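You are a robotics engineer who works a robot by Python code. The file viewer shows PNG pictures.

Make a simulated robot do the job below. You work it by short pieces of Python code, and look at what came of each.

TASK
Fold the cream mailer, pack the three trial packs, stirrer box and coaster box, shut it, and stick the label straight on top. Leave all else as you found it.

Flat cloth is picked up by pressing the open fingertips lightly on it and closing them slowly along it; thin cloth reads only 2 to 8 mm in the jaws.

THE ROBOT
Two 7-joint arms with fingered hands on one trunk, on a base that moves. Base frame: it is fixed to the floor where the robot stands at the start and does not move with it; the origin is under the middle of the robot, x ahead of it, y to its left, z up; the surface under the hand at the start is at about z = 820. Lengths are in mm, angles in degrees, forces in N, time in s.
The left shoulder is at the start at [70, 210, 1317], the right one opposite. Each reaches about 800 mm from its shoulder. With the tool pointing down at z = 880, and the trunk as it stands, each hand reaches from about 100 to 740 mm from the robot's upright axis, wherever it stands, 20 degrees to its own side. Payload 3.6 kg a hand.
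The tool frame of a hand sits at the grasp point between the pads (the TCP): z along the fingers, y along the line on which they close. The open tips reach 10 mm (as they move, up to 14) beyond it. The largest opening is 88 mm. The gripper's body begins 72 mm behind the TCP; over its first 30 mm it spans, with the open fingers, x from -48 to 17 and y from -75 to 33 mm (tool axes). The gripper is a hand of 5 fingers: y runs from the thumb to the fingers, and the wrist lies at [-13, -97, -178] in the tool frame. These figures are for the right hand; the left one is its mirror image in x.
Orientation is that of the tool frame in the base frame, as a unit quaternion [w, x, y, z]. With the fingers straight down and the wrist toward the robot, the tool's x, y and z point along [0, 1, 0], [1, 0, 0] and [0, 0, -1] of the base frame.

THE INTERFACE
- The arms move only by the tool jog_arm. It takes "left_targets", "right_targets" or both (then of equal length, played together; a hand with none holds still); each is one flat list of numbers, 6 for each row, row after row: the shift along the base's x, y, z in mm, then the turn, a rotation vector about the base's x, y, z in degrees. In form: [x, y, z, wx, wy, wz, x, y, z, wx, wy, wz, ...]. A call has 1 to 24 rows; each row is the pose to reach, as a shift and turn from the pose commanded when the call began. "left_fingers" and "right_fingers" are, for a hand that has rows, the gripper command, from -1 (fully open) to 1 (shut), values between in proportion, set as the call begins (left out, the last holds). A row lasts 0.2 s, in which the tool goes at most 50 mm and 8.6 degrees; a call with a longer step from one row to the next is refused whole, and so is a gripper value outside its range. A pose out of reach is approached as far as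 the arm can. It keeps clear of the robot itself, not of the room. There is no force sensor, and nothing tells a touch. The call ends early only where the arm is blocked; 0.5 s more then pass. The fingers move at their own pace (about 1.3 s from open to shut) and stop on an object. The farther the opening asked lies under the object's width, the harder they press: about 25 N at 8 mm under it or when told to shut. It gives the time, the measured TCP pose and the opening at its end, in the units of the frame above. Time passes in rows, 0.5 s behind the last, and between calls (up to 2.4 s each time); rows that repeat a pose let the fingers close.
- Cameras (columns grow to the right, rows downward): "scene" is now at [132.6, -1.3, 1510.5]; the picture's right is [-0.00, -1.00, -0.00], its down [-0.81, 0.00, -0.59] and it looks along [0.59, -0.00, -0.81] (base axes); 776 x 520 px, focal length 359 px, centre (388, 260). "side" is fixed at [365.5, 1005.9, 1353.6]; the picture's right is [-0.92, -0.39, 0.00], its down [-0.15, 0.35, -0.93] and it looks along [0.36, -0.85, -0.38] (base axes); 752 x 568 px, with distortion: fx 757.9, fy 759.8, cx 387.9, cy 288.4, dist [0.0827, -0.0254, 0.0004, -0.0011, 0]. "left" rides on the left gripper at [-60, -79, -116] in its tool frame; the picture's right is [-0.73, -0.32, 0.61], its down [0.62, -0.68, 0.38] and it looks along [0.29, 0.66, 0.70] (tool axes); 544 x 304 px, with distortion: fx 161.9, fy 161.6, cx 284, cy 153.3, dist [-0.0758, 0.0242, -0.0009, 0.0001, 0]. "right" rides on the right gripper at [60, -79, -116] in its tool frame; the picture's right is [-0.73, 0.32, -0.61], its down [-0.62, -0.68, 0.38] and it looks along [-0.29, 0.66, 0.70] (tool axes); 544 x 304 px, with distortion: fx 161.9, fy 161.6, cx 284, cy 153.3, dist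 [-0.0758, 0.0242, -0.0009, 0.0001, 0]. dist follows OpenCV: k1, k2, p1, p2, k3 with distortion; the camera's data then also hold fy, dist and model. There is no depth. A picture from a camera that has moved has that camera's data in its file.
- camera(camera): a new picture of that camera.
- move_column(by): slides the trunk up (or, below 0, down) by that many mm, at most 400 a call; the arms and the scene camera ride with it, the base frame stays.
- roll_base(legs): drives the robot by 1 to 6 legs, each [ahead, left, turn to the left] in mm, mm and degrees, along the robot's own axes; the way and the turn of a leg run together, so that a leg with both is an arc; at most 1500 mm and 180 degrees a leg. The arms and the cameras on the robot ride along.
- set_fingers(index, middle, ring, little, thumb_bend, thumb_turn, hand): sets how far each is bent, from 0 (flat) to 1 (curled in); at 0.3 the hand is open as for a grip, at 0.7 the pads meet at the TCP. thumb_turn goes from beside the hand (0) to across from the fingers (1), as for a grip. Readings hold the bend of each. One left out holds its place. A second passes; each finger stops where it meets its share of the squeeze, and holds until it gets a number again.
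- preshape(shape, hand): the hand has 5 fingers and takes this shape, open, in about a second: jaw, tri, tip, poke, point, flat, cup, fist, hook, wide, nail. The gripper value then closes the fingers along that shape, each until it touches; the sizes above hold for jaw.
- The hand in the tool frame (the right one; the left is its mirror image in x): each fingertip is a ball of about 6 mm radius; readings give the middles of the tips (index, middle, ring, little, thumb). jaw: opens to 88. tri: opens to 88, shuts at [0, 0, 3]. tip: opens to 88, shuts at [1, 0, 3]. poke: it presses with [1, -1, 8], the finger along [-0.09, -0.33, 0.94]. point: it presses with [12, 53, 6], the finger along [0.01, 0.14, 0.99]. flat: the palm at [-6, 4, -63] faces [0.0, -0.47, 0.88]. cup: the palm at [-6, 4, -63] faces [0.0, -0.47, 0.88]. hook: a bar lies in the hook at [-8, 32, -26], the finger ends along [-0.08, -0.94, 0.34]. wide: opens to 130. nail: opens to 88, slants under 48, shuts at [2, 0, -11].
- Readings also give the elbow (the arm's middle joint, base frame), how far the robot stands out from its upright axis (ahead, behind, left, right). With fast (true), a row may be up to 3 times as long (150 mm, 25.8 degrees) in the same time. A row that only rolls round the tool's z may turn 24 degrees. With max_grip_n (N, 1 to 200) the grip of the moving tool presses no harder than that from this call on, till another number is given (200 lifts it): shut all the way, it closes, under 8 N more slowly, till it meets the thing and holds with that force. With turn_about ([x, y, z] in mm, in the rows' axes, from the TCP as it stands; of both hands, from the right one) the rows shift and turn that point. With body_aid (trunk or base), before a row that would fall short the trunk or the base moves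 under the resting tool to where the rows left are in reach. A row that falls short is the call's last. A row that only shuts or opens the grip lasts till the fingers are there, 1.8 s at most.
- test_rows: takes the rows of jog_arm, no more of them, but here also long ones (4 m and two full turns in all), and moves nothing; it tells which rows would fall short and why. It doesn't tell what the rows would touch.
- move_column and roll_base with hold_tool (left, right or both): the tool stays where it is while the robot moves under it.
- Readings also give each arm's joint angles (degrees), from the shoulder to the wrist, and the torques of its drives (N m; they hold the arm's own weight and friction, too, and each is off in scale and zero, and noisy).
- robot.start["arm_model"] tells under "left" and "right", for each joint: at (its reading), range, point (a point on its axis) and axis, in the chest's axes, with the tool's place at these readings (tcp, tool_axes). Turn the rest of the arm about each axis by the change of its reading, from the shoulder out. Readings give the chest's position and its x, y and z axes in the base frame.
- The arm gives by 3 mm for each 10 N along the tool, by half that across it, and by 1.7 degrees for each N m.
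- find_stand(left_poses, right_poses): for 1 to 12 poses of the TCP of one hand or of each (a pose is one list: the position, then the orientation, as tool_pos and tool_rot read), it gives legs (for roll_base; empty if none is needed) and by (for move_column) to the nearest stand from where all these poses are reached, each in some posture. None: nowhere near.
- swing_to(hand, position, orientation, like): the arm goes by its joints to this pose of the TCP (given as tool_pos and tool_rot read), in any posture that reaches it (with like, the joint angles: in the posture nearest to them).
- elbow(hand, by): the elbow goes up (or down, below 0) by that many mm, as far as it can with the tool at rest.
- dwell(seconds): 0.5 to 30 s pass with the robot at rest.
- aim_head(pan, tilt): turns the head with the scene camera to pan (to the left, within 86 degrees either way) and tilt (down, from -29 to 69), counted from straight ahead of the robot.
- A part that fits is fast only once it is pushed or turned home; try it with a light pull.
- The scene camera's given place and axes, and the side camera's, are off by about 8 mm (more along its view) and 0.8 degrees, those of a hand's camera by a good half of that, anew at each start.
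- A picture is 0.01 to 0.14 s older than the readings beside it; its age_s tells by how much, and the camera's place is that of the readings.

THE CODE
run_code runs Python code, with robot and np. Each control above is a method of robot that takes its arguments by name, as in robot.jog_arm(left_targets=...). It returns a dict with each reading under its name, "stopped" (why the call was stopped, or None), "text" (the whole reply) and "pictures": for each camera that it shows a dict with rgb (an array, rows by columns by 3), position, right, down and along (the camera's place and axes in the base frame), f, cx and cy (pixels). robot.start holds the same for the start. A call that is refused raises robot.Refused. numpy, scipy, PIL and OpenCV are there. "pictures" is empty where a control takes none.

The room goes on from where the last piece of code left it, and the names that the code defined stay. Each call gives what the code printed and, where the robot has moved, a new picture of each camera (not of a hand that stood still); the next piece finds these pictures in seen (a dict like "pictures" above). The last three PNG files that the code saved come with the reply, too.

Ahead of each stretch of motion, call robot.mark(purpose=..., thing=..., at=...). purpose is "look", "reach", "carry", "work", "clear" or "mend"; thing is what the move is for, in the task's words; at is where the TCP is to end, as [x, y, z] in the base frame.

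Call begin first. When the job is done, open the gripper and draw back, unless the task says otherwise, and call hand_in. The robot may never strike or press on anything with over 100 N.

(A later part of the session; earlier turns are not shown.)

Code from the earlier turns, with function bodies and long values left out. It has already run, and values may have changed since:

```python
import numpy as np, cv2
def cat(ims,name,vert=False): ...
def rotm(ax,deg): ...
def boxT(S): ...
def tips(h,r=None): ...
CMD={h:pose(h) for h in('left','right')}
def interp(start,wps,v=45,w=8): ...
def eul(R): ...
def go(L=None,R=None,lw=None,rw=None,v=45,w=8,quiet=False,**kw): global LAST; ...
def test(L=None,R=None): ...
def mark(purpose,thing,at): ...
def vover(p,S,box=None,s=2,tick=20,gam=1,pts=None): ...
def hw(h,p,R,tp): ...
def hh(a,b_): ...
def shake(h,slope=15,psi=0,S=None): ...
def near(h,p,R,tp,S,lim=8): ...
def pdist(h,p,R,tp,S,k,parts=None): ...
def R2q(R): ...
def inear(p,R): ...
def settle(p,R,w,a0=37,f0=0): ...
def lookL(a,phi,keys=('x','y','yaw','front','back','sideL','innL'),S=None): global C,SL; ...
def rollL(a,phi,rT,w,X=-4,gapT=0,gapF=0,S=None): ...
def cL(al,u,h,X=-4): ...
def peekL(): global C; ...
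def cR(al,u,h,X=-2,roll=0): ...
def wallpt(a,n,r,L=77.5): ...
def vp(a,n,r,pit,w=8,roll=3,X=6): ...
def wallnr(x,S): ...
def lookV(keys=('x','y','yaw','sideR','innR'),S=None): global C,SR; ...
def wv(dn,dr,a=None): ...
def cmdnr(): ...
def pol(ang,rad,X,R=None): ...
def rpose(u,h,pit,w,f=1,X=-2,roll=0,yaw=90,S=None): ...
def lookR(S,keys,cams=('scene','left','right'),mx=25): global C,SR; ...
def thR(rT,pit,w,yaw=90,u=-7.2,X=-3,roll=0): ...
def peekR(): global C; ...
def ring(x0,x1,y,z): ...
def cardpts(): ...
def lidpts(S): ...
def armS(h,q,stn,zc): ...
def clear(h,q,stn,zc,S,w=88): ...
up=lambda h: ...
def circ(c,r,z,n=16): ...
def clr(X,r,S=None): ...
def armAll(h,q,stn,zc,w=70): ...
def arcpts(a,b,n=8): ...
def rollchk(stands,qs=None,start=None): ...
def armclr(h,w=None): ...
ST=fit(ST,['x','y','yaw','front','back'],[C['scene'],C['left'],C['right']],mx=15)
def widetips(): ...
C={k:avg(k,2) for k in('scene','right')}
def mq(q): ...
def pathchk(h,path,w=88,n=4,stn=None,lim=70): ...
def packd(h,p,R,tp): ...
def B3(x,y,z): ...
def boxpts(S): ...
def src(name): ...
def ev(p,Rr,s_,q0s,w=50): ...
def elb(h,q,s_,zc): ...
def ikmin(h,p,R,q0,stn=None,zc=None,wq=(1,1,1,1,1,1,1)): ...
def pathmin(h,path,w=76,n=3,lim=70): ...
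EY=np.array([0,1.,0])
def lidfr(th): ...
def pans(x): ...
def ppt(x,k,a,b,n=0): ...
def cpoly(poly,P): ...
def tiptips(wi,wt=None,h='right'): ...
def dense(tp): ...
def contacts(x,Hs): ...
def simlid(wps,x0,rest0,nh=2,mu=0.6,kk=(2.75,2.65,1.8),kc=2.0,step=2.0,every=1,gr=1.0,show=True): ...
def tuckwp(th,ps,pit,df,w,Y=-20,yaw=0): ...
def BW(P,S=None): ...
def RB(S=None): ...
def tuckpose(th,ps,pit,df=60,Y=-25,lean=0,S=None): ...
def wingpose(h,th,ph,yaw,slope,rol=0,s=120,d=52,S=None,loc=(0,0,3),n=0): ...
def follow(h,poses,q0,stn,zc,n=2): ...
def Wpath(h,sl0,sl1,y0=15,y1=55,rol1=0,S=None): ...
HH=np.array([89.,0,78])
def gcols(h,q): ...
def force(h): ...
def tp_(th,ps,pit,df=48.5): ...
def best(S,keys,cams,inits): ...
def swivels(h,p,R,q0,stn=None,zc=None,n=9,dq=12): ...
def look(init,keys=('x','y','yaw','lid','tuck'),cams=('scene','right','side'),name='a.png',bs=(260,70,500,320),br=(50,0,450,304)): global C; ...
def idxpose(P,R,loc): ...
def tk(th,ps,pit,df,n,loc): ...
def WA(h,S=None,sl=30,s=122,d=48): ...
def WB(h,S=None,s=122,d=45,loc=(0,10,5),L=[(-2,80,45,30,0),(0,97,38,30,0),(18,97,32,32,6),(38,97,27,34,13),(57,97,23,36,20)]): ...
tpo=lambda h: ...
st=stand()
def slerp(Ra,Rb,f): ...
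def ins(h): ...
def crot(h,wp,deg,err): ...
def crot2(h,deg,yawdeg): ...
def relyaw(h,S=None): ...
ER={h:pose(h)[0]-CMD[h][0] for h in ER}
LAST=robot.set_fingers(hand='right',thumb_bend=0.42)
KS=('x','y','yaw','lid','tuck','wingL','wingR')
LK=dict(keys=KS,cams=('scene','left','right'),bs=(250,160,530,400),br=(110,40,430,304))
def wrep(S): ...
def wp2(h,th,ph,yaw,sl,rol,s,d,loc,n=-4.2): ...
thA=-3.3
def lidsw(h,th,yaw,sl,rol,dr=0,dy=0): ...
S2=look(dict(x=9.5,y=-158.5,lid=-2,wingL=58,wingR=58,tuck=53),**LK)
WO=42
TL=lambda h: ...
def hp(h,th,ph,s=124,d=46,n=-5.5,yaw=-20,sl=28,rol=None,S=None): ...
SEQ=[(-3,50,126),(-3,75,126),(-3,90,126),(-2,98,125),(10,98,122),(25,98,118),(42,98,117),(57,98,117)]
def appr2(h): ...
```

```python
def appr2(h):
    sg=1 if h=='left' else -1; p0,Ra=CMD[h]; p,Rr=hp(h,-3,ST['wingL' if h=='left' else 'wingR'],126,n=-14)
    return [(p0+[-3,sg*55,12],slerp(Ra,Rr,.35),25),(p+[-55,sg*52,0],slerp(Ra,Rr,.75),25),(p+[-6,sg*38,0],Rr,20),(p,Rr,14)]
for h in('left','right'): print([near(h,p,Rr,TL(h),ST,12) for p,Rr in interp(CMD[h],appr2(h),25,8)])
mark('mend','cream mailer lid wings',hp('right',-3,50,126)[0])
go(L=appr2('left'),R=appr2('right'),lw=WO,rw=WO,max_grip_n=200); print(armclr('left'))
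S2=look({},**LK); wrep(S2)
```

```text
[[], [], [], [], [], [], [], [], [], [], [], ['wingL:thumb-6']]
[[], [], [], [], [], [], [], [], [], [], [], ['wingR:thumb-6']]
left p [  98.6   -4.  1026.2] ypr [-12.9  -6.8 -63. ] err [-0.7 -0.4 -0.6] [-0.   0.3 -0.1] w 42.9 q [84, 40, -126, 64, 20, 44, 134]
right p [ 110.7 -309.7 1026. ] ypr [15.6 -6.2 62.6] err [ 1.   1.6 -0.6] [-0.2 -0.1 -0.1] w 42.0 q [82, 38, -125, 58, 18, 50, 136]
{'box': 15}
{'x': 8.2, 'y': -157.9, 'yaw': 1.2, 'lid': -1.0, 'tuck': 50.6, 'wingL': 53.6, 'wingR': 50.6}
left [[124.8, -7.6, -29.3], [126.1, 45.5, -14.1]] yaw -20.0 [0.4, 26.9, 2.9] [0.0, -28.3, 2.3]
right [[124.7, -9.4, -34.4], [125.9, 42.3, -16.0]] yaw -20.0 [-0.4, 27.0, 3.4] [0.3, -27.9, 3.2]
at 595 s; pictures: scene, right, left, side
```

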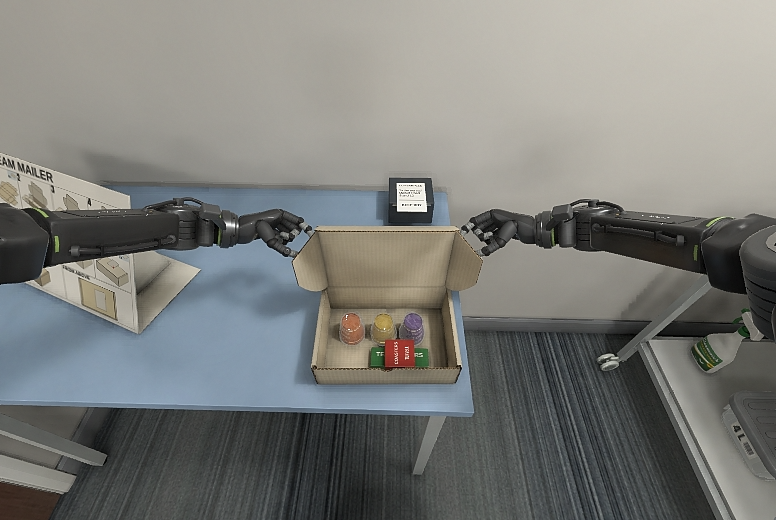

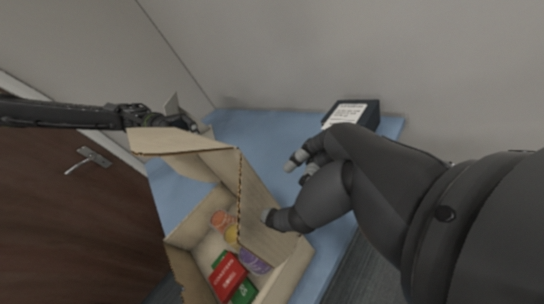

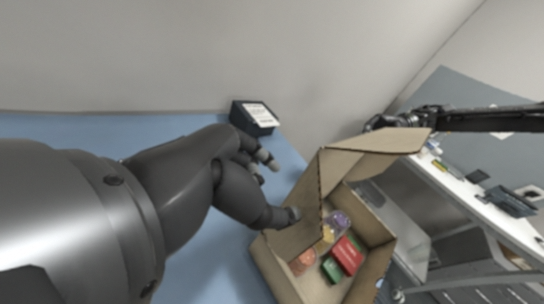

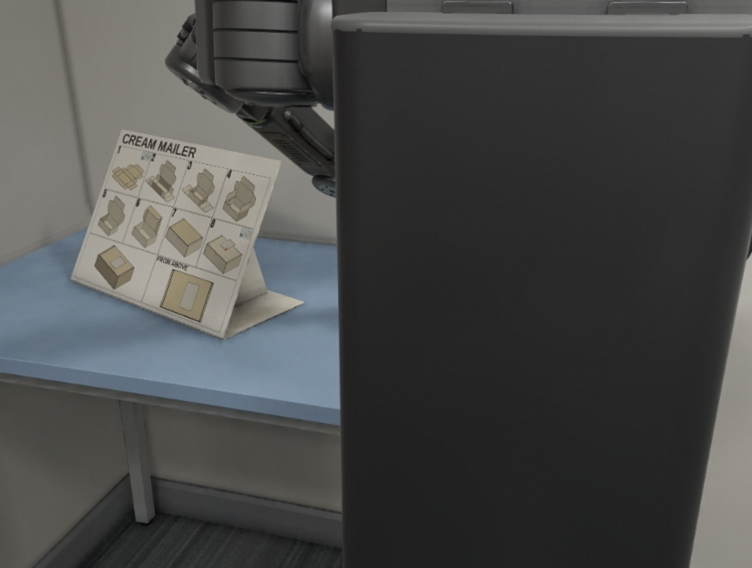

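```python
ST.update(x=8.6,y=-158,yaw=1.2)
print([o[0] for o in follow('right',[CMD['right']]+[hp('right',*a) for a in SEQ],LAST['right_joint angles'],st,1319)])
test(L=[hp('left',*a) for a in SEQ],R=[hp('right',*a) for a in SEQ])
sq=[(-2.5,55,126),(-2.5,72,126),(-2.5,86,126),(-2,99,125)]
mark('work','cream mailer lid wings',hp('right',*sq[-1])[0])
go(L=[hp('left',*a) for a in sq],R=[hp('right',*a) for a in sq],v=7); print(force('left')[0],force('right')[0])
S2=look(dict(wingL=95,wingR=95),**LK); wrep(S2)
```

```text
[[81, 37, -125, 55, 18, 51, 136], [82, 38, -125, 59, 18, 49, 136], [83, 39, -125, 65, 18, 44, 135], [83, 39, -124, 67, 18, 42, 134], [83, 40, -124, 69, 19, 40, 133], [76, 47, -114, 79, 19, 33, 114], [62, 52, -101, 85, 23, 31, 90], [47, 53, -89, 85, 26, 36, 64], [37, 49, -83, 80, 26, 46, 46]]
every row is in reach
left fingertips at the last pose, as now bent (base frame): [[607.0, 65.0, 967.0], [653.0, 91.0, 963.0], [666.0, 84.0, 959.0], [676.0, 80.0, 958.0], [622.0, 96.0, 925.0]]
right fingertips at the last pose, as now bent (base frame): [[408.0, 37.0, 966.0], [357.0, 50.0, 962.0], [344.0, 40.0, 959.0], [337.0, 33.0, 958.0], [385.0, 62.0, 923.0]]
left p [  81.2  -43.1 1025.3] ypr [-14.3  -5.1 -62.6] err [ 1.1  0.7 -1.1] [ 0.2  0.4 -0. ] w 42.8 q [84, 41, -124, 74, 20, 35, 131]
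right p [  84.7 -267.6 1027.2] ypr [17.2 -4.7 62.5] err [-0.1  1.6  0.8] [-0.2  0.3  0.1] w 42.3 q [84, 41, -124, 71, 18, 39, 133]
[ 1.2 -2.  -2. ] [ 1.3  2.2 -0.4]
{'x': 0.3, 'y': -156.9, 'yaw': 0.7, 'lid': -1.8, 'tuck': 46.7, 'wingL': 101.5, 'wingR': 102.0}
left [[123.9, -6.4, 21.6], [123.8, 40.7, -7.1]] yaw -20.0 [0.4, 26.9, 2.9] [0.0, -28.3, 2.3]
right [[125.6, -6.2, 23.7], [125.7, 39.7, -6.4]] yaw -21.0 [-0.4, 27.0, 3.4] [0.1, -27.9, 2.4]
at 597 s; pictures: scene, right, left, side
```

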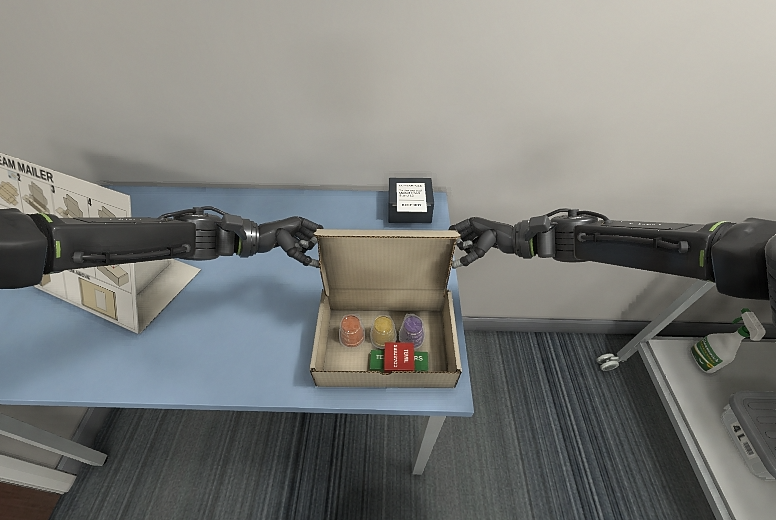

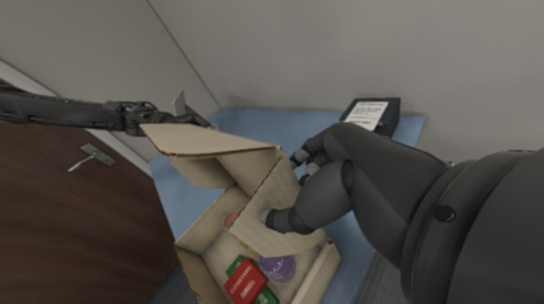

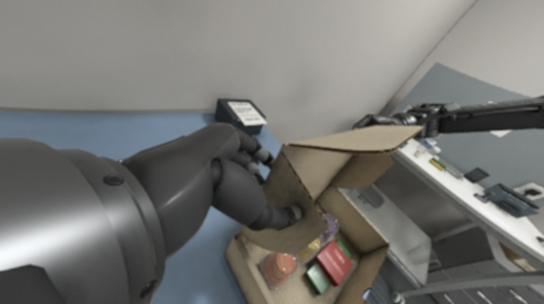

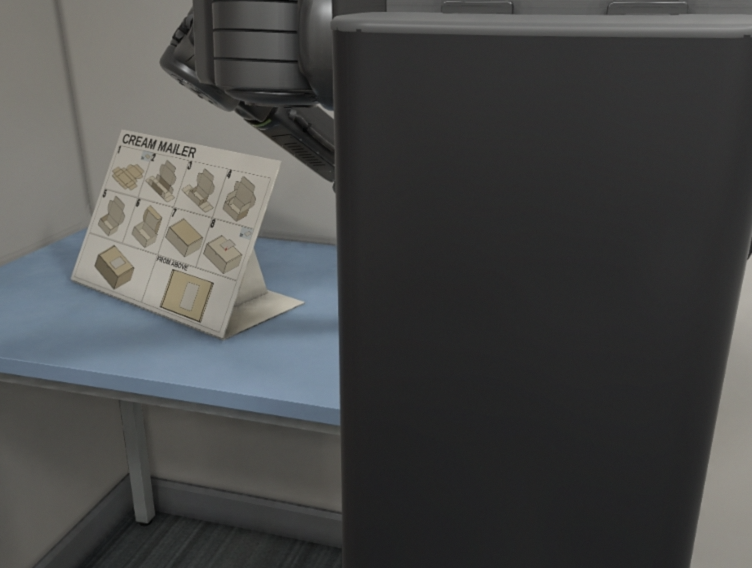

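```python
ST.update(x=0.5,y=-157,yaw=0.7,lid=-1.8,wingL=101,wingR=101,tuck=52)
for h in ER:
    Rk,t=boxT(ST)['lid']; print(((tips(h)-t)@Rk).round(1)[0])
TIP0={h:CMD[h][0] for h in ER}; RR0={h:CMD[h][1] for h in ER}
def lidsw(h,dth,dr=0,dy=0,fr=1.0):
    c=BW(HH); ax=RB()@EY; es=RB()@lidfr(thA)[0]; v=TIP0[h]-c+es*dr+ax*dy*(-1 if h=='left' else 1)
    return c+rotm(ax,-dth)@v, rotm(ax,-dth*fr)@RR0[h]
thA=-3.3; seq=[(0,-3.5),(4,-5.5),(8,-7.5)]
mark('work','cream mailer lid',BW([-20,-115,125]))
go(L=[lidsw('left',*a) for a in seq],R=[lidsw('right',*a) for a in seq],v=4.5); print(force('left')[0],force('right')[0])
S2=look(dict(lid=2,x=-5),**LK); wrep(S2)
```

```text
[288.8 101.7 -10.4]
[290.6 -99.5 -10.8]
left p [  62.6  -43.6 1017. ] ypr [-27.9  10.5 -59.6] err [-0.5  0.4  0.4] [0.1 0.4 0. ] w 43.3 q [78, 46, -117, 80, 21, 30, 118]
right p [  67.8 -268.7 1016.6] ypr [31.3 11.4 59.2] err [-0.   0.7 -0.3] [-0.1 -0.2  0.2] w 42.8 q [78, 46, -117, 77, 19, 34, 120]
[-0.4 -1.3 -2.6] [ 2.  1. -2.]
{'x': -0.2, 'y': -156.5, 'yaw': 0.8, 'lid': 3.6, 'tuck': 52.6, 'wingL': 101.8, 'wingR': 100.1}
left [[117.4, -0.8, 22.4], [114.6, 45.9, -6.3]] yaw -20.0 [0.8, 28.3, 3.8] [0.6, -26.6, 3.5]
right [[117.7, -2.3, 21.2], [115.0, 44.9, -8.6]] yaw -21.0 [-0.4, 27.0, 3.4] [-0.2, -28.9, 1.5]
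at 599 s; pictures: scene, right, left, side
```

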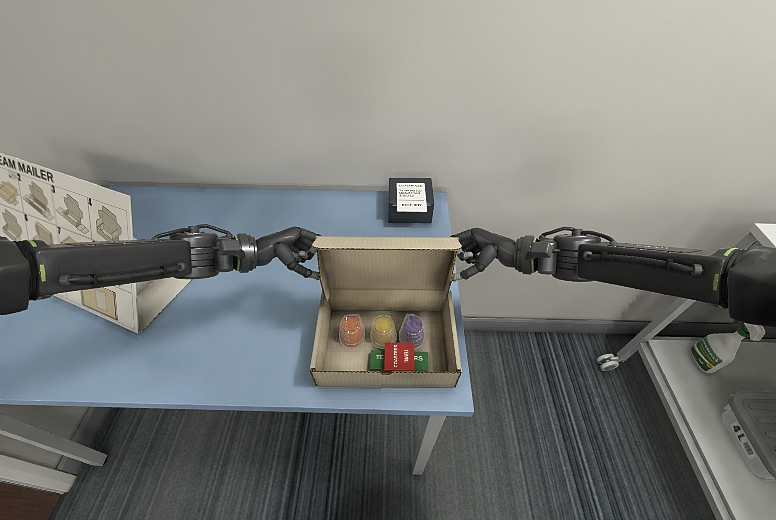

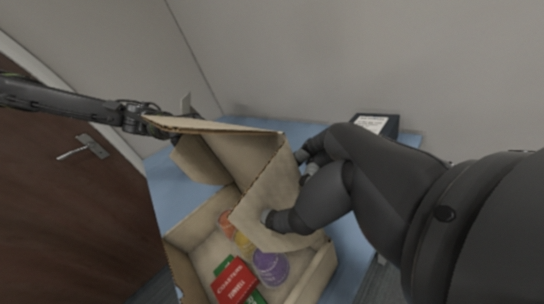

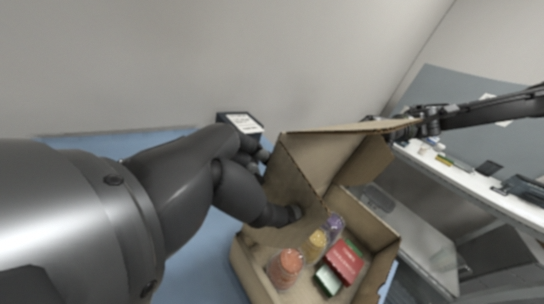

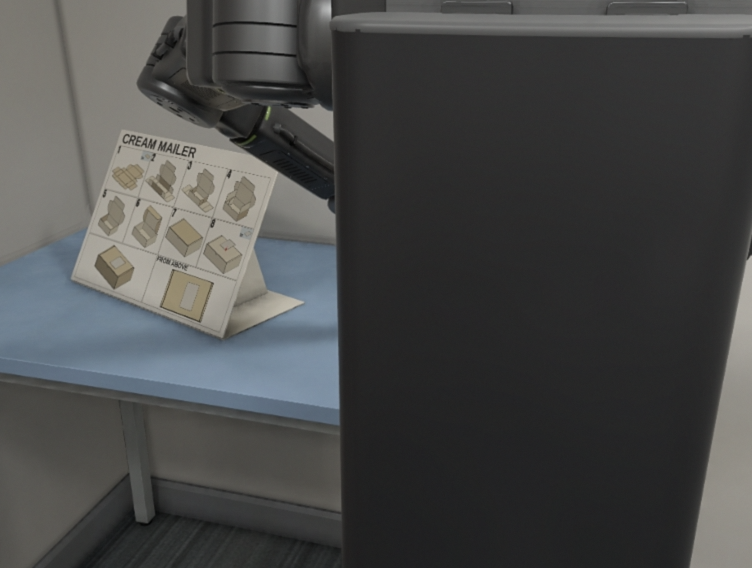

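```python
seq=[(13,-9),(18,-10.5),(24,-12)]
go(L=[lidsw('left',*a) for a in seq],R=[lidsw('right',*a) for a in seq],v=6); print(force('left')[0],force('right')[0])
S2=look(dict(lid=16,x=-3),**LK); wrep(S2)
```

```text
left p [  33.5  -43.3 1001.3] ypr [-46.2  32.3 -49.4] err [0.2 1.1 0.3] [ 0.4  0.2 -0.2] w 41.9 q [63, 52, -100, 88, 23, 26, 92]
right p [  38.1 -269.8 1003.5] ypr [48.1 32.3 49. ] err [ 0.2 -0.1  1.7] [-0.2 -0.1 -0.1] w 42.9 q [65, 52, -102, 86, 21, 30, 95]
[ 2.3 -2.9 -3.8] [ 0.5  2.4 -3.2]
{'x': -3.9, 'y': -157.0, 'yaw': 1.6, 'lid': 17.4, 'tuck': 52.6, 'wingL': 101.8, 'wingR': 99.9}
left [[111.4, -0.9, 22.2], [106.3, 44.5, -7.9]] yaw -22.0 [0.5, 26.9, 4.1] [0.7, -27.7, 3.2]
right [[114.2, -2.4, 20.9], [109.4, 45.8, -8.2]] yaw -21.0 [-0.5, 28.4, 3.9] [-0.6, -28.1, 2.3]
at 601 s; pictures: scene, right, left, side
```

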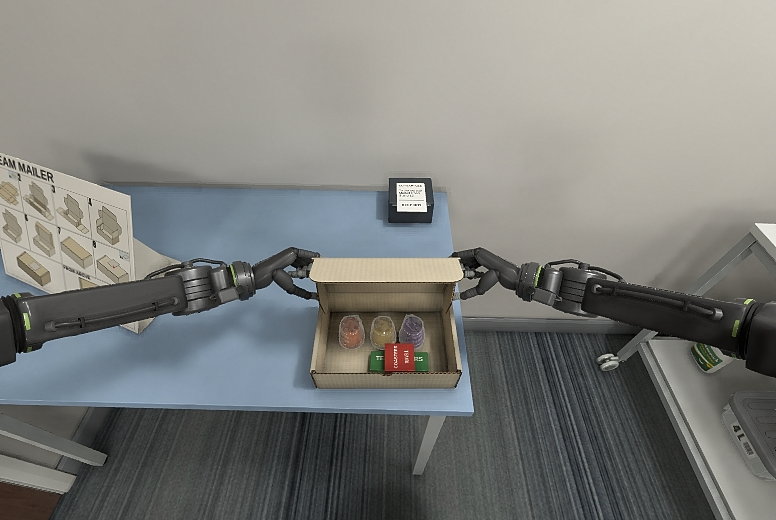

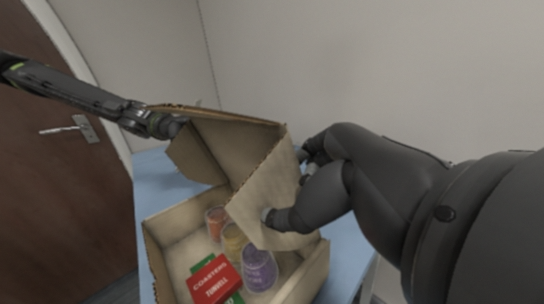

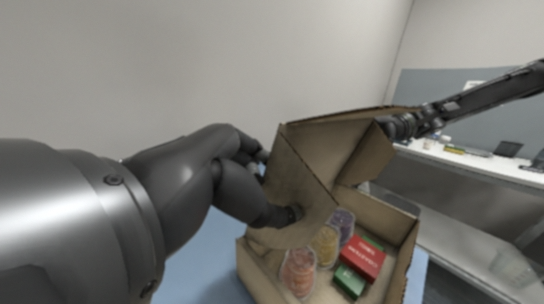

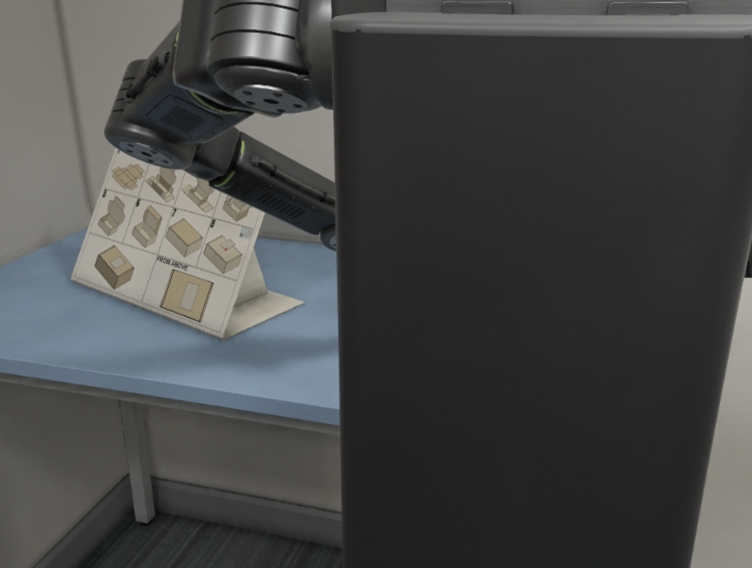

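```python
ST.update(x=-3.7,y=-157,yaw=1.4,lid=17.4); thA=15.9
TIP0={h:CMD[h][0] for h in ER}; RR0={h:CMD[h][1] for h in ER}
seq=[(7,-1,0,.8),(14,-1.8,-.3,.8),(22,-2.3,-.6,.8)]
go(L=[lidsw('left',*a) for a in seq],R=[lidsw('right',*a) for a in seq],v=7); print(force('left')[0],force('right')[0])
S2=look(dict(lid=38,x=-5),**LK); wrep(S2)
```

```text
left p [ -0.1 -44.6 974.1] ypr [-56.   47.  -35.3] err [-0.4 -0.   0.8] [0.3 0.1 0.1] w 41.0 q [44, 53, -84, 90, 26, 30, 64]
right p [   5.8 -270.2  973.3] ypr [58.3 46.9 35.4] err [ 1.1  0.9 -0.4] [-0.1  0.2  0.1] w 41.9 q [46, 54, -88, 87, 25, 34, 67]
[ 0.6 -1.7 -3.7] [ 2.2  3.2 -3.5]
{'x': -5.3, 'y': -157.7, 'yaw': 1.3, 'lid': 39.3, 'tuck': 52.5, 'wingL': 103.5, 'wingR': 103.7}
left [[107.7, 1.0, 20.4], [106.4, 46.1, -11.1]] yaw -26.0 [0.0, 24.8, 3.6] [0.4, -30.2, 2.5]
right [[107.2, -2.1, 21.0], [105.5, 43.5, -8.3]] yaw -25.0 [-0.2, 27.6, 2.1] [0.0, -26.6, 3.1]
at 603 s; pictures: scene, right, left, side
```

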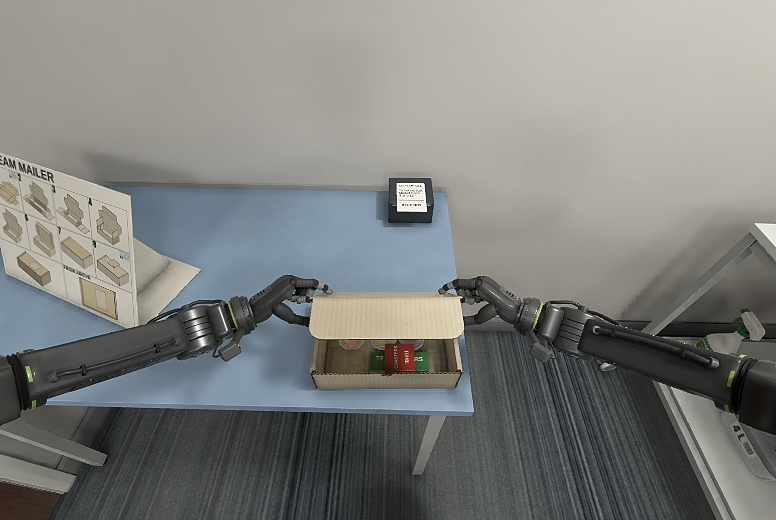

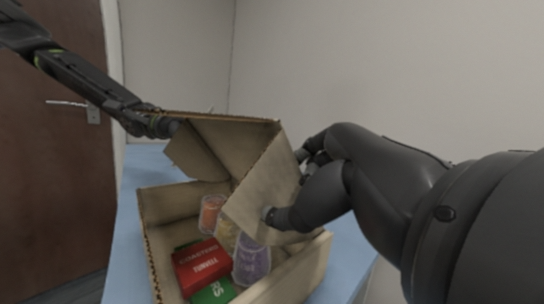

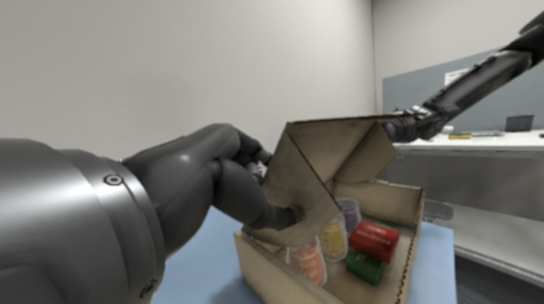

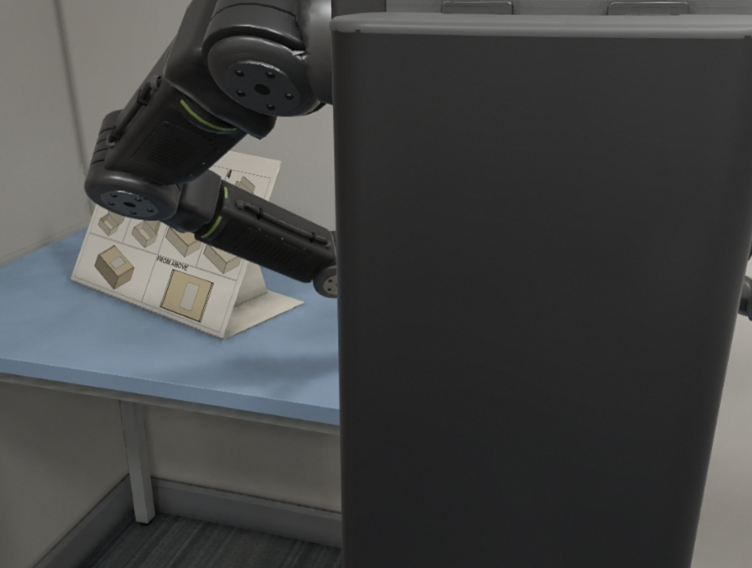

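```python
ST.update(x=-5.3,y=-157.5,yaw=1.3,lid=39.3); thA=37.8
TIP0={h:CMD[h][0] for h in ER}; RR0={h:CMD[h][1] for h in ER}
seq=[(7,0,-1,.8),(14,0,-2,.8),(20,0,-2.5,.8)]
for h in ER: print(near(h,*lidsw(h,*seq[-1]),LAST[h+'_fingertips'],dict(ST,lid=59,wingL=100,wingR=100),20))
go(L=[lidsw('left',*a) for a in seq],R=[lidsw('right',*a) for a in seq],v=7); print(force('left')[0],force('right')[0])
S2=look(dict(lid=58,wingL=100,wingR=100),**LK); wrep(S2)
cat([vover(C['left'],S2,(180,70,480,304),3,gam=.6),vover(C['right'],S2,(70,70,370,304),3,gam=.6)],'b.png')
```

```text
['lid:index--5', 'feL:thumb+15', 'sideL:thumb+11', 'stripL:thumb-9', 'innL:thumb-9', 'wingL:thumb-2']
['lid:index--2', 'feR:thumb+18', 'sideR:thumb+14', 'stripR:thumb-12', 'innR:thumb-12', 'wingR:thumb-1']
left p [-19.7 -42.4 942.5] ypr [-60.6  56.  -21.6] err [0.3 0.2 1.3] [ 0.4  0.3 -0.1] w 40.9 q [32, 50, -77, 83, 25, 42, 45]
right p [ -15.2 -271.3  942. ] ypr [62.8 56.2 21.3] err [0.5 2.8 0.7] [-0.2 -0.   0.1] w 42.5 q [35, 50, -80, 81, 24, 45, 47]
[ 1.3 -2.7 -3.2] [ 0.7  1.6 -4.9]
{'x': -6.6, 'y': -157.4, 'yaw': 1.5, 'lid': 58.8, 'tuck': 53.6, 'wingL': 101.3, 'wingR': 97.4}
left [[104.7, -2.5, 18.7], [107.4, 44.0, -10.2]] yaw -33.0 [-0.2, 26.1, 2.9] [-1.1, -28.7, 2.5]
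right [[104.5, -3.0, 20.4], [106.9, 44.7, -6.4]] yaw -33.0 [-0.7, 26.9, 3.7] [-0.9, -27.8, 1.8]
at 605 s; pictures: scene, right, left, side, b.png
```

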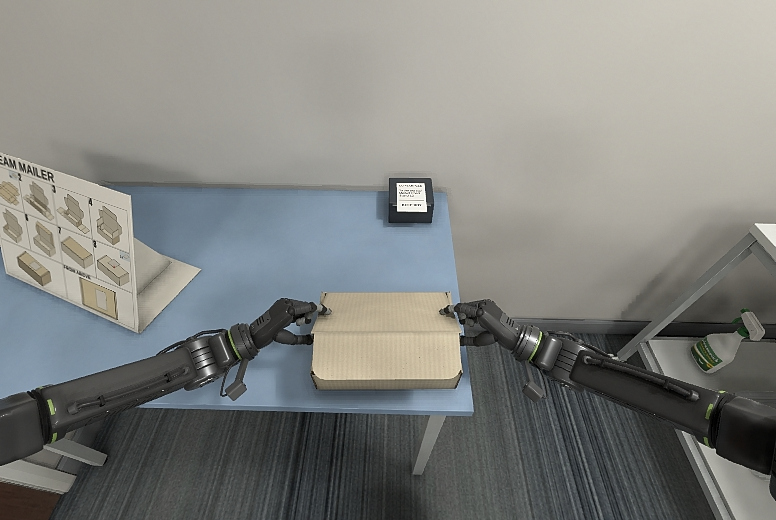

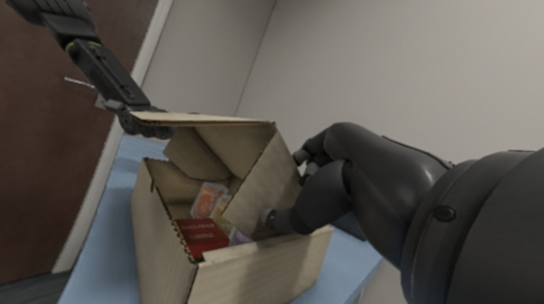

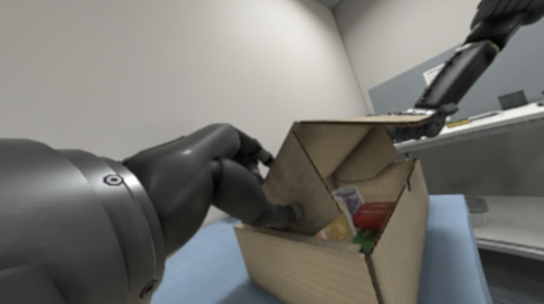

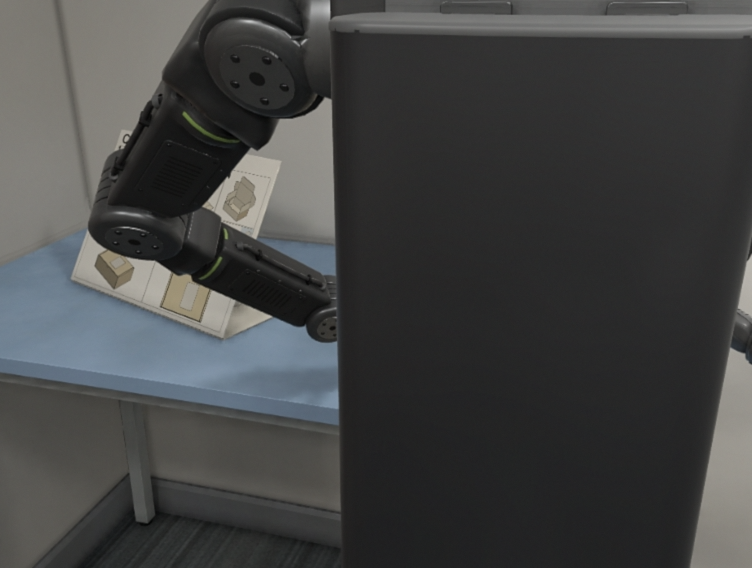

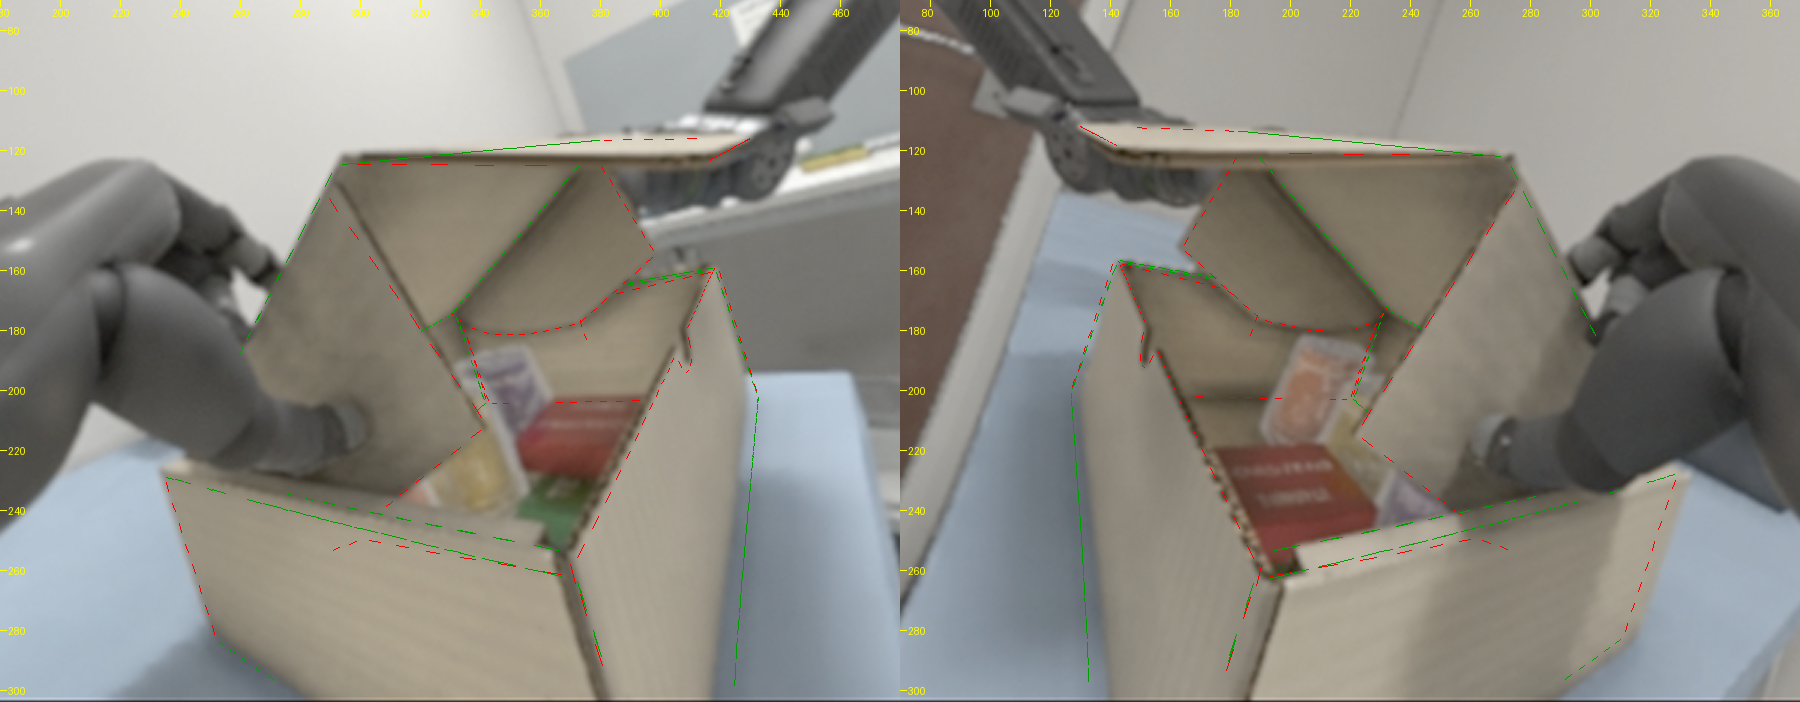

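```python
ST.update(x=-6.6,y=-157.4,yaw=1.5,lid=58.8,tuck=53,wingL=99,wingR=99); TH=57.3
def corner(th,ps,df=50,Y=20,w=50,tw=25,ni=-5.5,nt=-7,S=None):
    T=ppt((th,ps,0),'tuck',df,Y,nt); es,ed=lidfr(th); D=(w+12.5)*np.cos(np.radians(tw))
    dT=(T-HH)@ed; sT=(T-HH)@es; sI=sT-np.sqrt(max(D*D-(dT-ni)**2,1)); I=HH+sI*es+ni*ed+Y*EY
    y=(I-T)/np.linalg.norm(I-T); z=np.cross(EY,y); R=np.c_[EY,y,z]; R=rotm(z,-tw)@R
    R=RB(S)@R; return BW(T,S)-R@tiptips(w)[4],R,sI
CS=[(57,53),(57.5,70),(58,85),(59,97),(60,106),(66,106),(71,105)]
for tw,w,Y in[(25,50,10),(35,57,0)]:
    P=[corner(*a,tw=tw,w=w,Y=Y) for a in CS]
    for a,(p,Rr,sI) in zip(CS,P): print(a,p.round(),eul(Rr).round(),round(sI),near('right',p,Rr,tiptips(w),dict(ST,lid=a[0]+1.5,tuck=a[1],wingL=90,wingR=90),10))
    p0,Ra=CMD['right']; A=[(p0+[0,-30,5],Ra),(p0+[-20,-35,70],slerp(Ra,P[0][1],.4)),(P[0][0]+[0,-40,35],slerp(Ra,P[0][1],.85))]
    print([o[0] for o in follow('right',[CMD['right']]+A+[a[:2] for a in P],LAST['right_joint angles'],st,1319)])
    test(R=A+[a[:2] for a in P])
```

```text
(57, 53) [ -81. -136.  990.] [26. 12. -6.] 165 ['lid:index--2', 'tuck:thumb--1']
(57.5, 70) [ -80. -136.  981.] [ 24.  27. -12.] 165 ['lid:index--2', 'tuck:thumb--1']
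(58, 85) [ -77. -136.  974.] [ 20.  40. -17.] 165 ['lid:index--2', 'tuck:thumb--1']
(59, 97) [ -73. -136.  967.] [ 18.  47. -19.] 160 ['lid:index--2', 'tuck:thumb--1']
(60, 106) [ -66. -136.  960.] [ 19.  46. -18.] 150 ['lid:index--2', 'tuck:thumb--1']
(66, 106) [ -71. -136.  944.] [ 17.  52. -20.] 150 ['lid:index--2', 'tuck:thumb--1']
(71, 105) [ -76. -136.  931.] [ 15.  58. -21.] 151 ['front:thumb+1', 'lid:index--2', 'tuck:thumb--1']
[[35, 50, -81, 80, 24, 46, 47], [36, 53, -81, 79, 24, 49, 50], [26, 69, -62, 116, 30, 4, 40], [26, 37, -61, 135, 3, -70, 47], [25, 23, -65, 126, -5, -81, 44], [20, 26, -72, 124, -29, -71, 51], [17, 27, -76, 118, -51, -65, 61], [16, 26, -78, 113, -63, -63, 68], [17, 26, -78, 112, -60, -62, 68], [16, 25, -80, 105, -72, -62, 77], [16, 24, -83, 99, -82, -65, 85]]
every row is in reach
right fingertips at the last pose, as now bent (base frame): [[534.0, 117.0, 950.0], [508.0, 163.0, 950.0], [494.0, 167.0, 957.0], [485.0, 168.0, 962.0], [507.0, 140.0, 908.0]]
(57, 53) [ -81. -139.  990.] [36. 11. -8.] 164 ['lid:index--2', 'tuck:thumb--1']
(57.5, 70) [ -80. -139.  981.] [ 33.  25. -16.] 165 ['lid:index--2', 'tuck:thumb--1']
(58, 85) [ -77. -139.  974.] [ 29.  36. -23.] 164 ['lid:index--2', 'tuck:thumb--1']
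(59, 97) [ -72. -139.  966.] [ 26.  43. -25.] 158 ['lid:index--2', 'tuck:thumb--1']
(60, 106) [ -65. -139.  959.] [ 27.  41. -25.] 148 ['lid:index--2', 'tuck:thumb--1']
(66, 106) [ -70. -139.  944.] [ 24.  47. -27.] 148 ['lid:index--2', 'tuck:thumb--1']
(71, 105) [ -75. -139.  931.] [ 22.  53. -29.] 150 ['front:thumb+8', 'lid:index--2', 'tuck:thumb--1']
[[35, 50, -81, 80, 24, 46, 47], [36, 53, -81, 79, 24, 49, 50], [38, 70, -75, 114, 26, 8, 44], [39, 44, -72, 134, 10, -62, 50], [39, 30, -77, 126, 5, -75, 49], [34, 31, -83, 125, -20, -70, 53], [30, 31, -87, 121, -42, -66, 59], [28, 31, -89, 116, -53, -65, 64], [29, 30, -88, 115, -51, -64, 65], [27, 29, -91, 109, -62, -64, 71], [25, 28, -93, 103, -72, -66, 77]]
every row is in reach
right fingertips at the last pose, as now bent (base frame): [[535.0, 117.0, 947.0], [506.0, 161.0, 952.0], [492.0, 163.0, 961.0], [484.0, 164.0, 967.0], [500.0, 137.0, 910.0]]
at 605 s; pictures: scene, side
```

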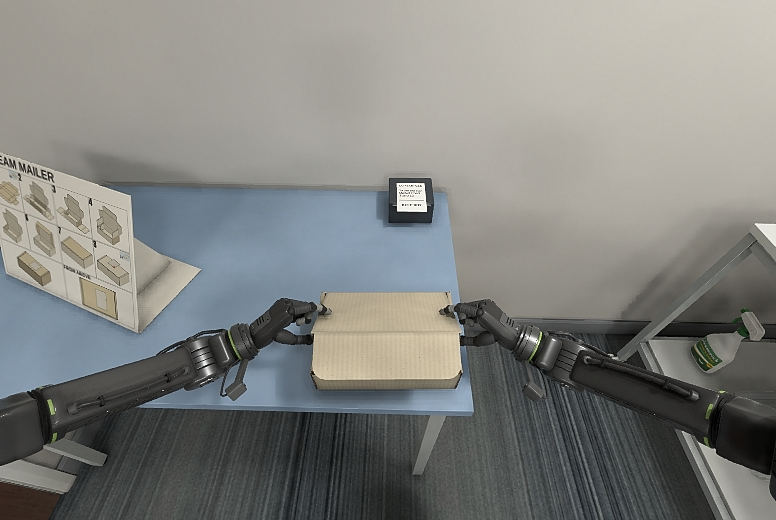

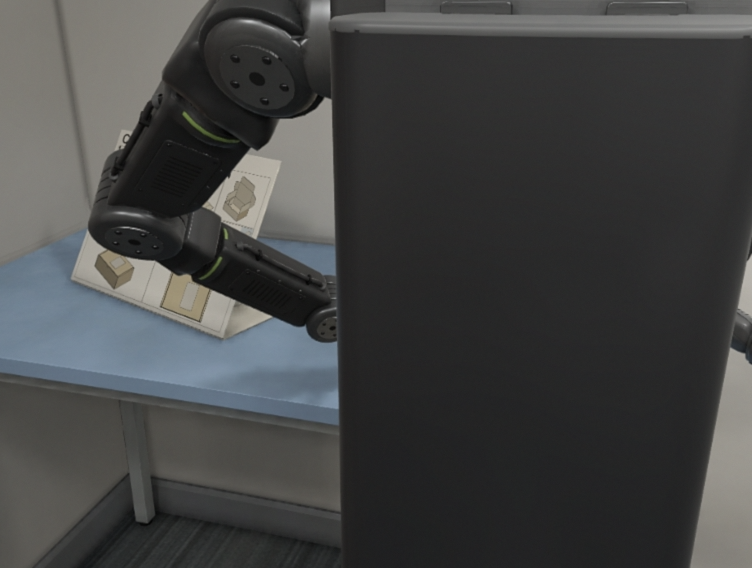

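```python
CW=dict(tw=33,w=58,Y=0)
c0=corner(57,53,nt=-9,ni=-7,**CW); ey=RB()@EY; nout=-RB()@lidfr(TH)[1]
p0,Ra=CMD['right']; pl,Rl=CMD['left']
A=[(p0-ey*9,Ra,5),(p0-ey*45+nout*6,Ra,18),(p0-ey*55+[-15,0,65],slerp(Ra,c0[1],.35),30),(c0[0]+[0,-75,42],slerp(Ra,c0[1],.75),35),(c0[0]+[0,0,20],c0[1],25),(c0[0],c0[1],9)]
Sx=dict(ST,wingL=90,wingR=90)
print([near('right',p,Rr,tiptips(44 if i<4 else 58),Sx,8) for i,(p,Rr) in enumerate(interp(CMD['right'],A,30,8))])
print(hh(hw('right',c0[0],c0[1],tiptips(58)),hw('left',pl,Rl,LAST['left_fingertips'])))
mark('reach','cream mailer tuck flap',c0[0])
go(L=[(pl+ey*9,Rl,5)],R=A[:2]); go(R=A[2:],rw=58)
S2=look(dict(wingL=90,wingR=90),**LK); 
def trep(S):
    Tt=boxT(S); a=(tips('right')[4]-Tt['tuck'][1])@Tt['tuck'][0]; b_=(tips('right')[0]-Tt['lid'][1])@Tt['lid'][0]; print('thumb df,Y,n',(a-[333,0,0]).round(1),'index s,Y,n',(b_-[165,0,0]).round(1),force('right')[0],force('left')[0])
trep(S2)
cat([vover(C['left'],S2,(180,70,480,304),3,gam=.6),vover(C['right'],S2,(70,70,370,304),3,gam=.6)],'b.png')
```

```text
[['lid:index--2', 'wingR:thumb--2'], ['lid:index--2', 'wingR:index+2'], ['lid:index-1', 'wingR:index-1'], [], [], [], [], [], [], [], [], [], [], [], [], [], [], ['lid:index-6', 'tuck:index-6'], ['lid:index-0', 'tuck:thumb-1']]
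index/index 76
left p [-19.7 -35.4 942.2] ypr [-60.6  56.1 -21.7] err [ 0.6 -1.9  1. ] [ 0.2  0.3 -0.1] w 42.8 q [32, 50, -77, 83, 25, 43, 46]
right p [ -10.5 -317.1  946.7] ypr [62.6 56.1 21.3] err [0.8 1.9 0.3] [-0.3  0.  -0.1] w 41.2 q [36, 54, -81, 77, 23, 51, 51]
right p [ -78.9 -138.5  990.3] ypr [34.1  9.8 -6.4] err [ 1.5  1.5 -0.6] [-0.1 -0.   0.2] w 59.8 q [30, 27, -67, 126, 5, -78, 41]
{'x': -6.0, 'y': -157.8, 'yaw': 1.0, 'lid': 59.8, 'tuck': 49.2, 'wingL': 99.0, 'wingR': 71.8}
thumb df,Y,n [47.6  0.7 -8. ] index s,Y,n [161.4  39.9  -9.1] [-1.1 -0.7 -0. ] [ 1.1 -1.8 -4.6]
at 611 s; pictures: scene, right, left, side, b.png
```

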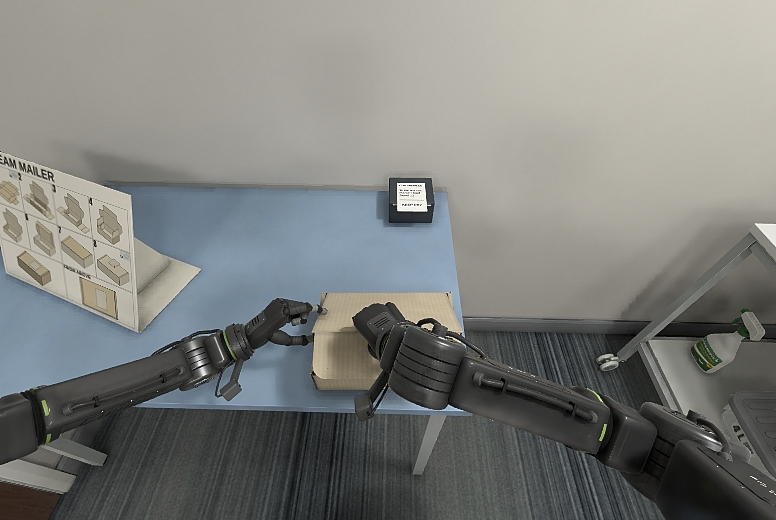

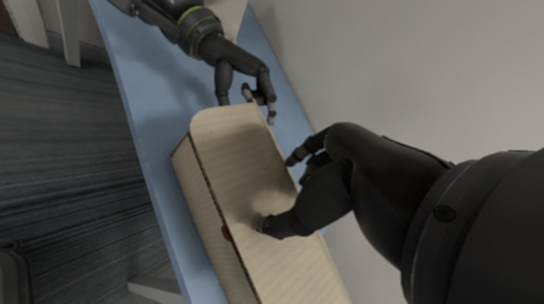

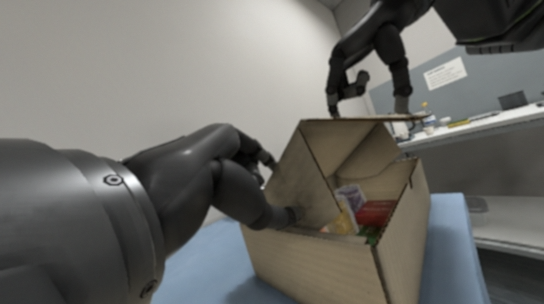

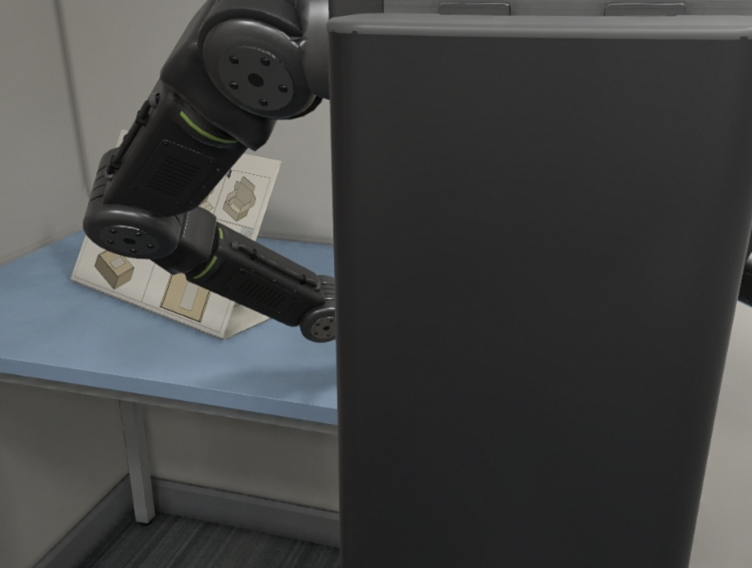

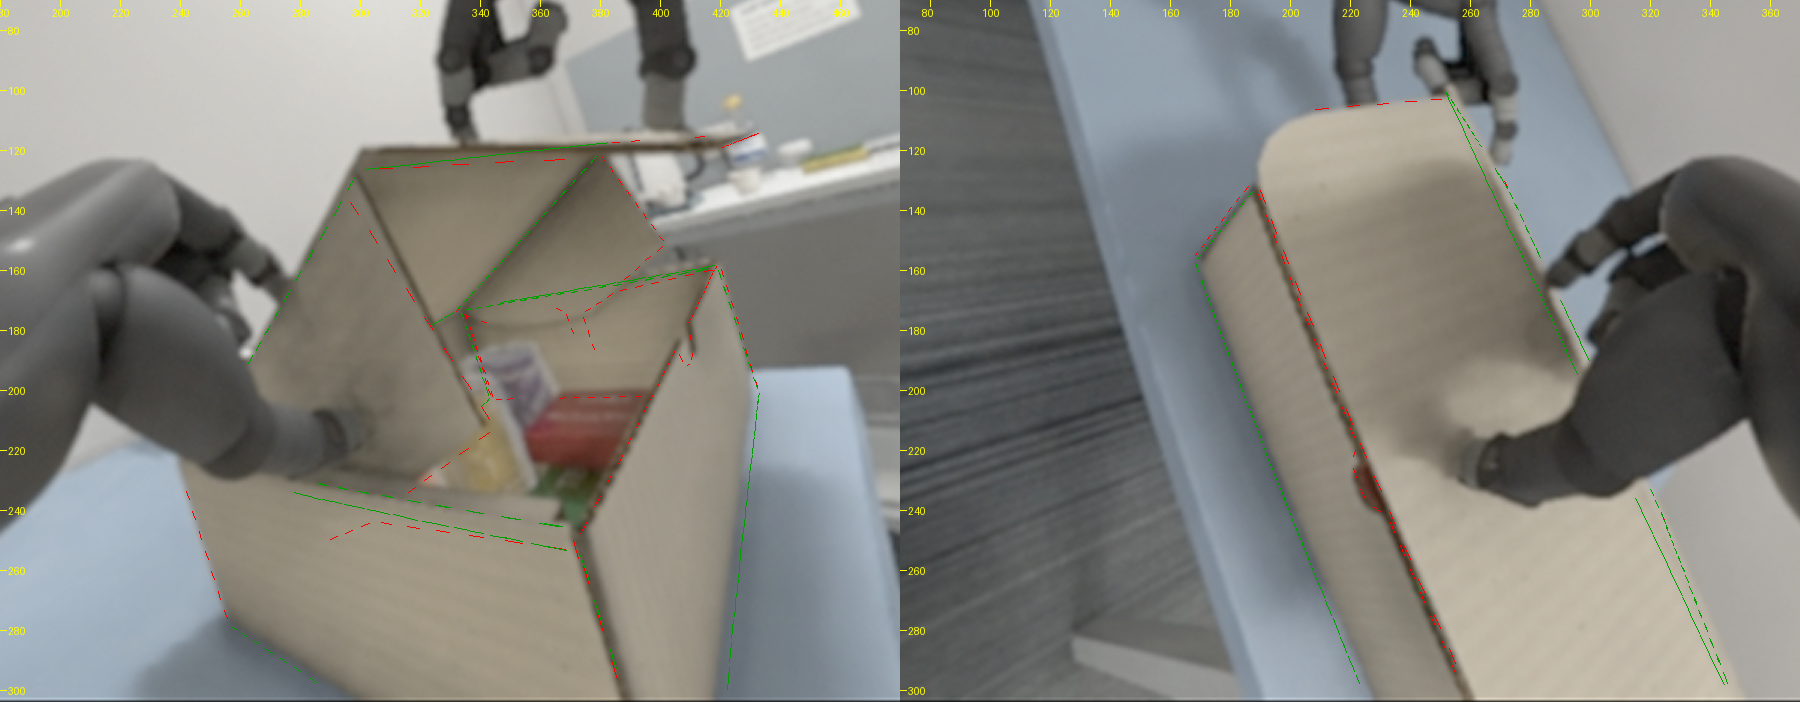

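```python
ST.update(x=-6.2,y=-157.6,yaw=1.2,lid=59,tuck=52,wingL=90,wingR=90); TH=57.5
def bstop(sl,yaw,Y,hh_=66,gap=0.0):
    Rr=shake('left',sl,-yaw); tp=tiptips(0,h='left'); p=BW([104,Y,hh_])-Rr@[0,0,3]
    for i in range(3):
        d=min(pdist('left',p,Rr,tp,ST,k,('thumb','index')) for k in('back','lid')); p=p-RB()@[d-gap,0,0]
    return p,Rr
for sl,yaw,Y in[(55,0,40),(45,0,40),(45,-10,40),(40,-15,40),(50,-10,50),(60,-10,50),(50,10,40)]:
    p,Rr=bstop(sl,yaw,Y); q,e=ikmin('left',p,Rr,[70,45,-110,80,20,30,120]); tp=tiptips(0,h='left')
    print((sl,yaw,Y),p.round(),q.round().astype(int).tolist(),round(e),near('left',p,Rr,tp,ST,12),[hh(hw('left',p,Rr,tp),hw('right',*corner(*a,**CW)[:2],tiptips(58))) for a in(CS[0],CS[4])],clr(*armAll('left',q,st,1319,0))['card'])
```

```text
(55, 0, 40) [ 104. -114.  890.] [67, 27, -110, 74, 16, -16, 120] 0 ['back:thumb--0', 'lid:thumb--0'] ['cam/index 53', 'cam/index 54'] 276
(45, 0, 40) [ 104. -113.  890.] [58, 29, -99, 69, 13, -6, 118] 0 ['back:thumb--0', 'lid:thumb--0', 'wingL:flange-6'] ['cam/index 61', 'cam/index 61'] 265
(45, -10, 40) [ 102. -113.  890.] [65, 26, -112, 62, 19, 8, 118] 0 ['back:thumb--0', 'lid:thumb--0'] ['cam/index 73', 'cam/index 74'] 250
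(40, -15, 40) [ 101. -113.  889.] [64, 23, -114, 53, 18, 22, 120] 0 ['back:thumb--0', 'lid:thumb--0'] ['cam/index 89', 'cam/index 88'] 237
(50, -10, 50) [ 102. -103.  890.] [69, 27, -115, 66, 18, 4, 118] 0 ['back:thumb--0', 'lid:thumb--0'] ['cam/index 71', 'cam/index 72'] 251
(60, -10, 50) [ 101. -104.  890.] [75, 24, -124, 71, 21, -7, 118] 0 ['back:thumb--0', 'lid:thumb--0'] ['cam/index 57', 'cam/index 59'] 268
(50, 10, 40) [ 106. -113.  890.] [58, 29, -98, 76, 6, -24, 129] 0 ['back:thumb--0', 'lid:thumb--0', 'wingL:flange+2'] ['cam/index 50', 'cam/index 51'] 284
at 611 s; pictures: none, as the robot has not moved
```

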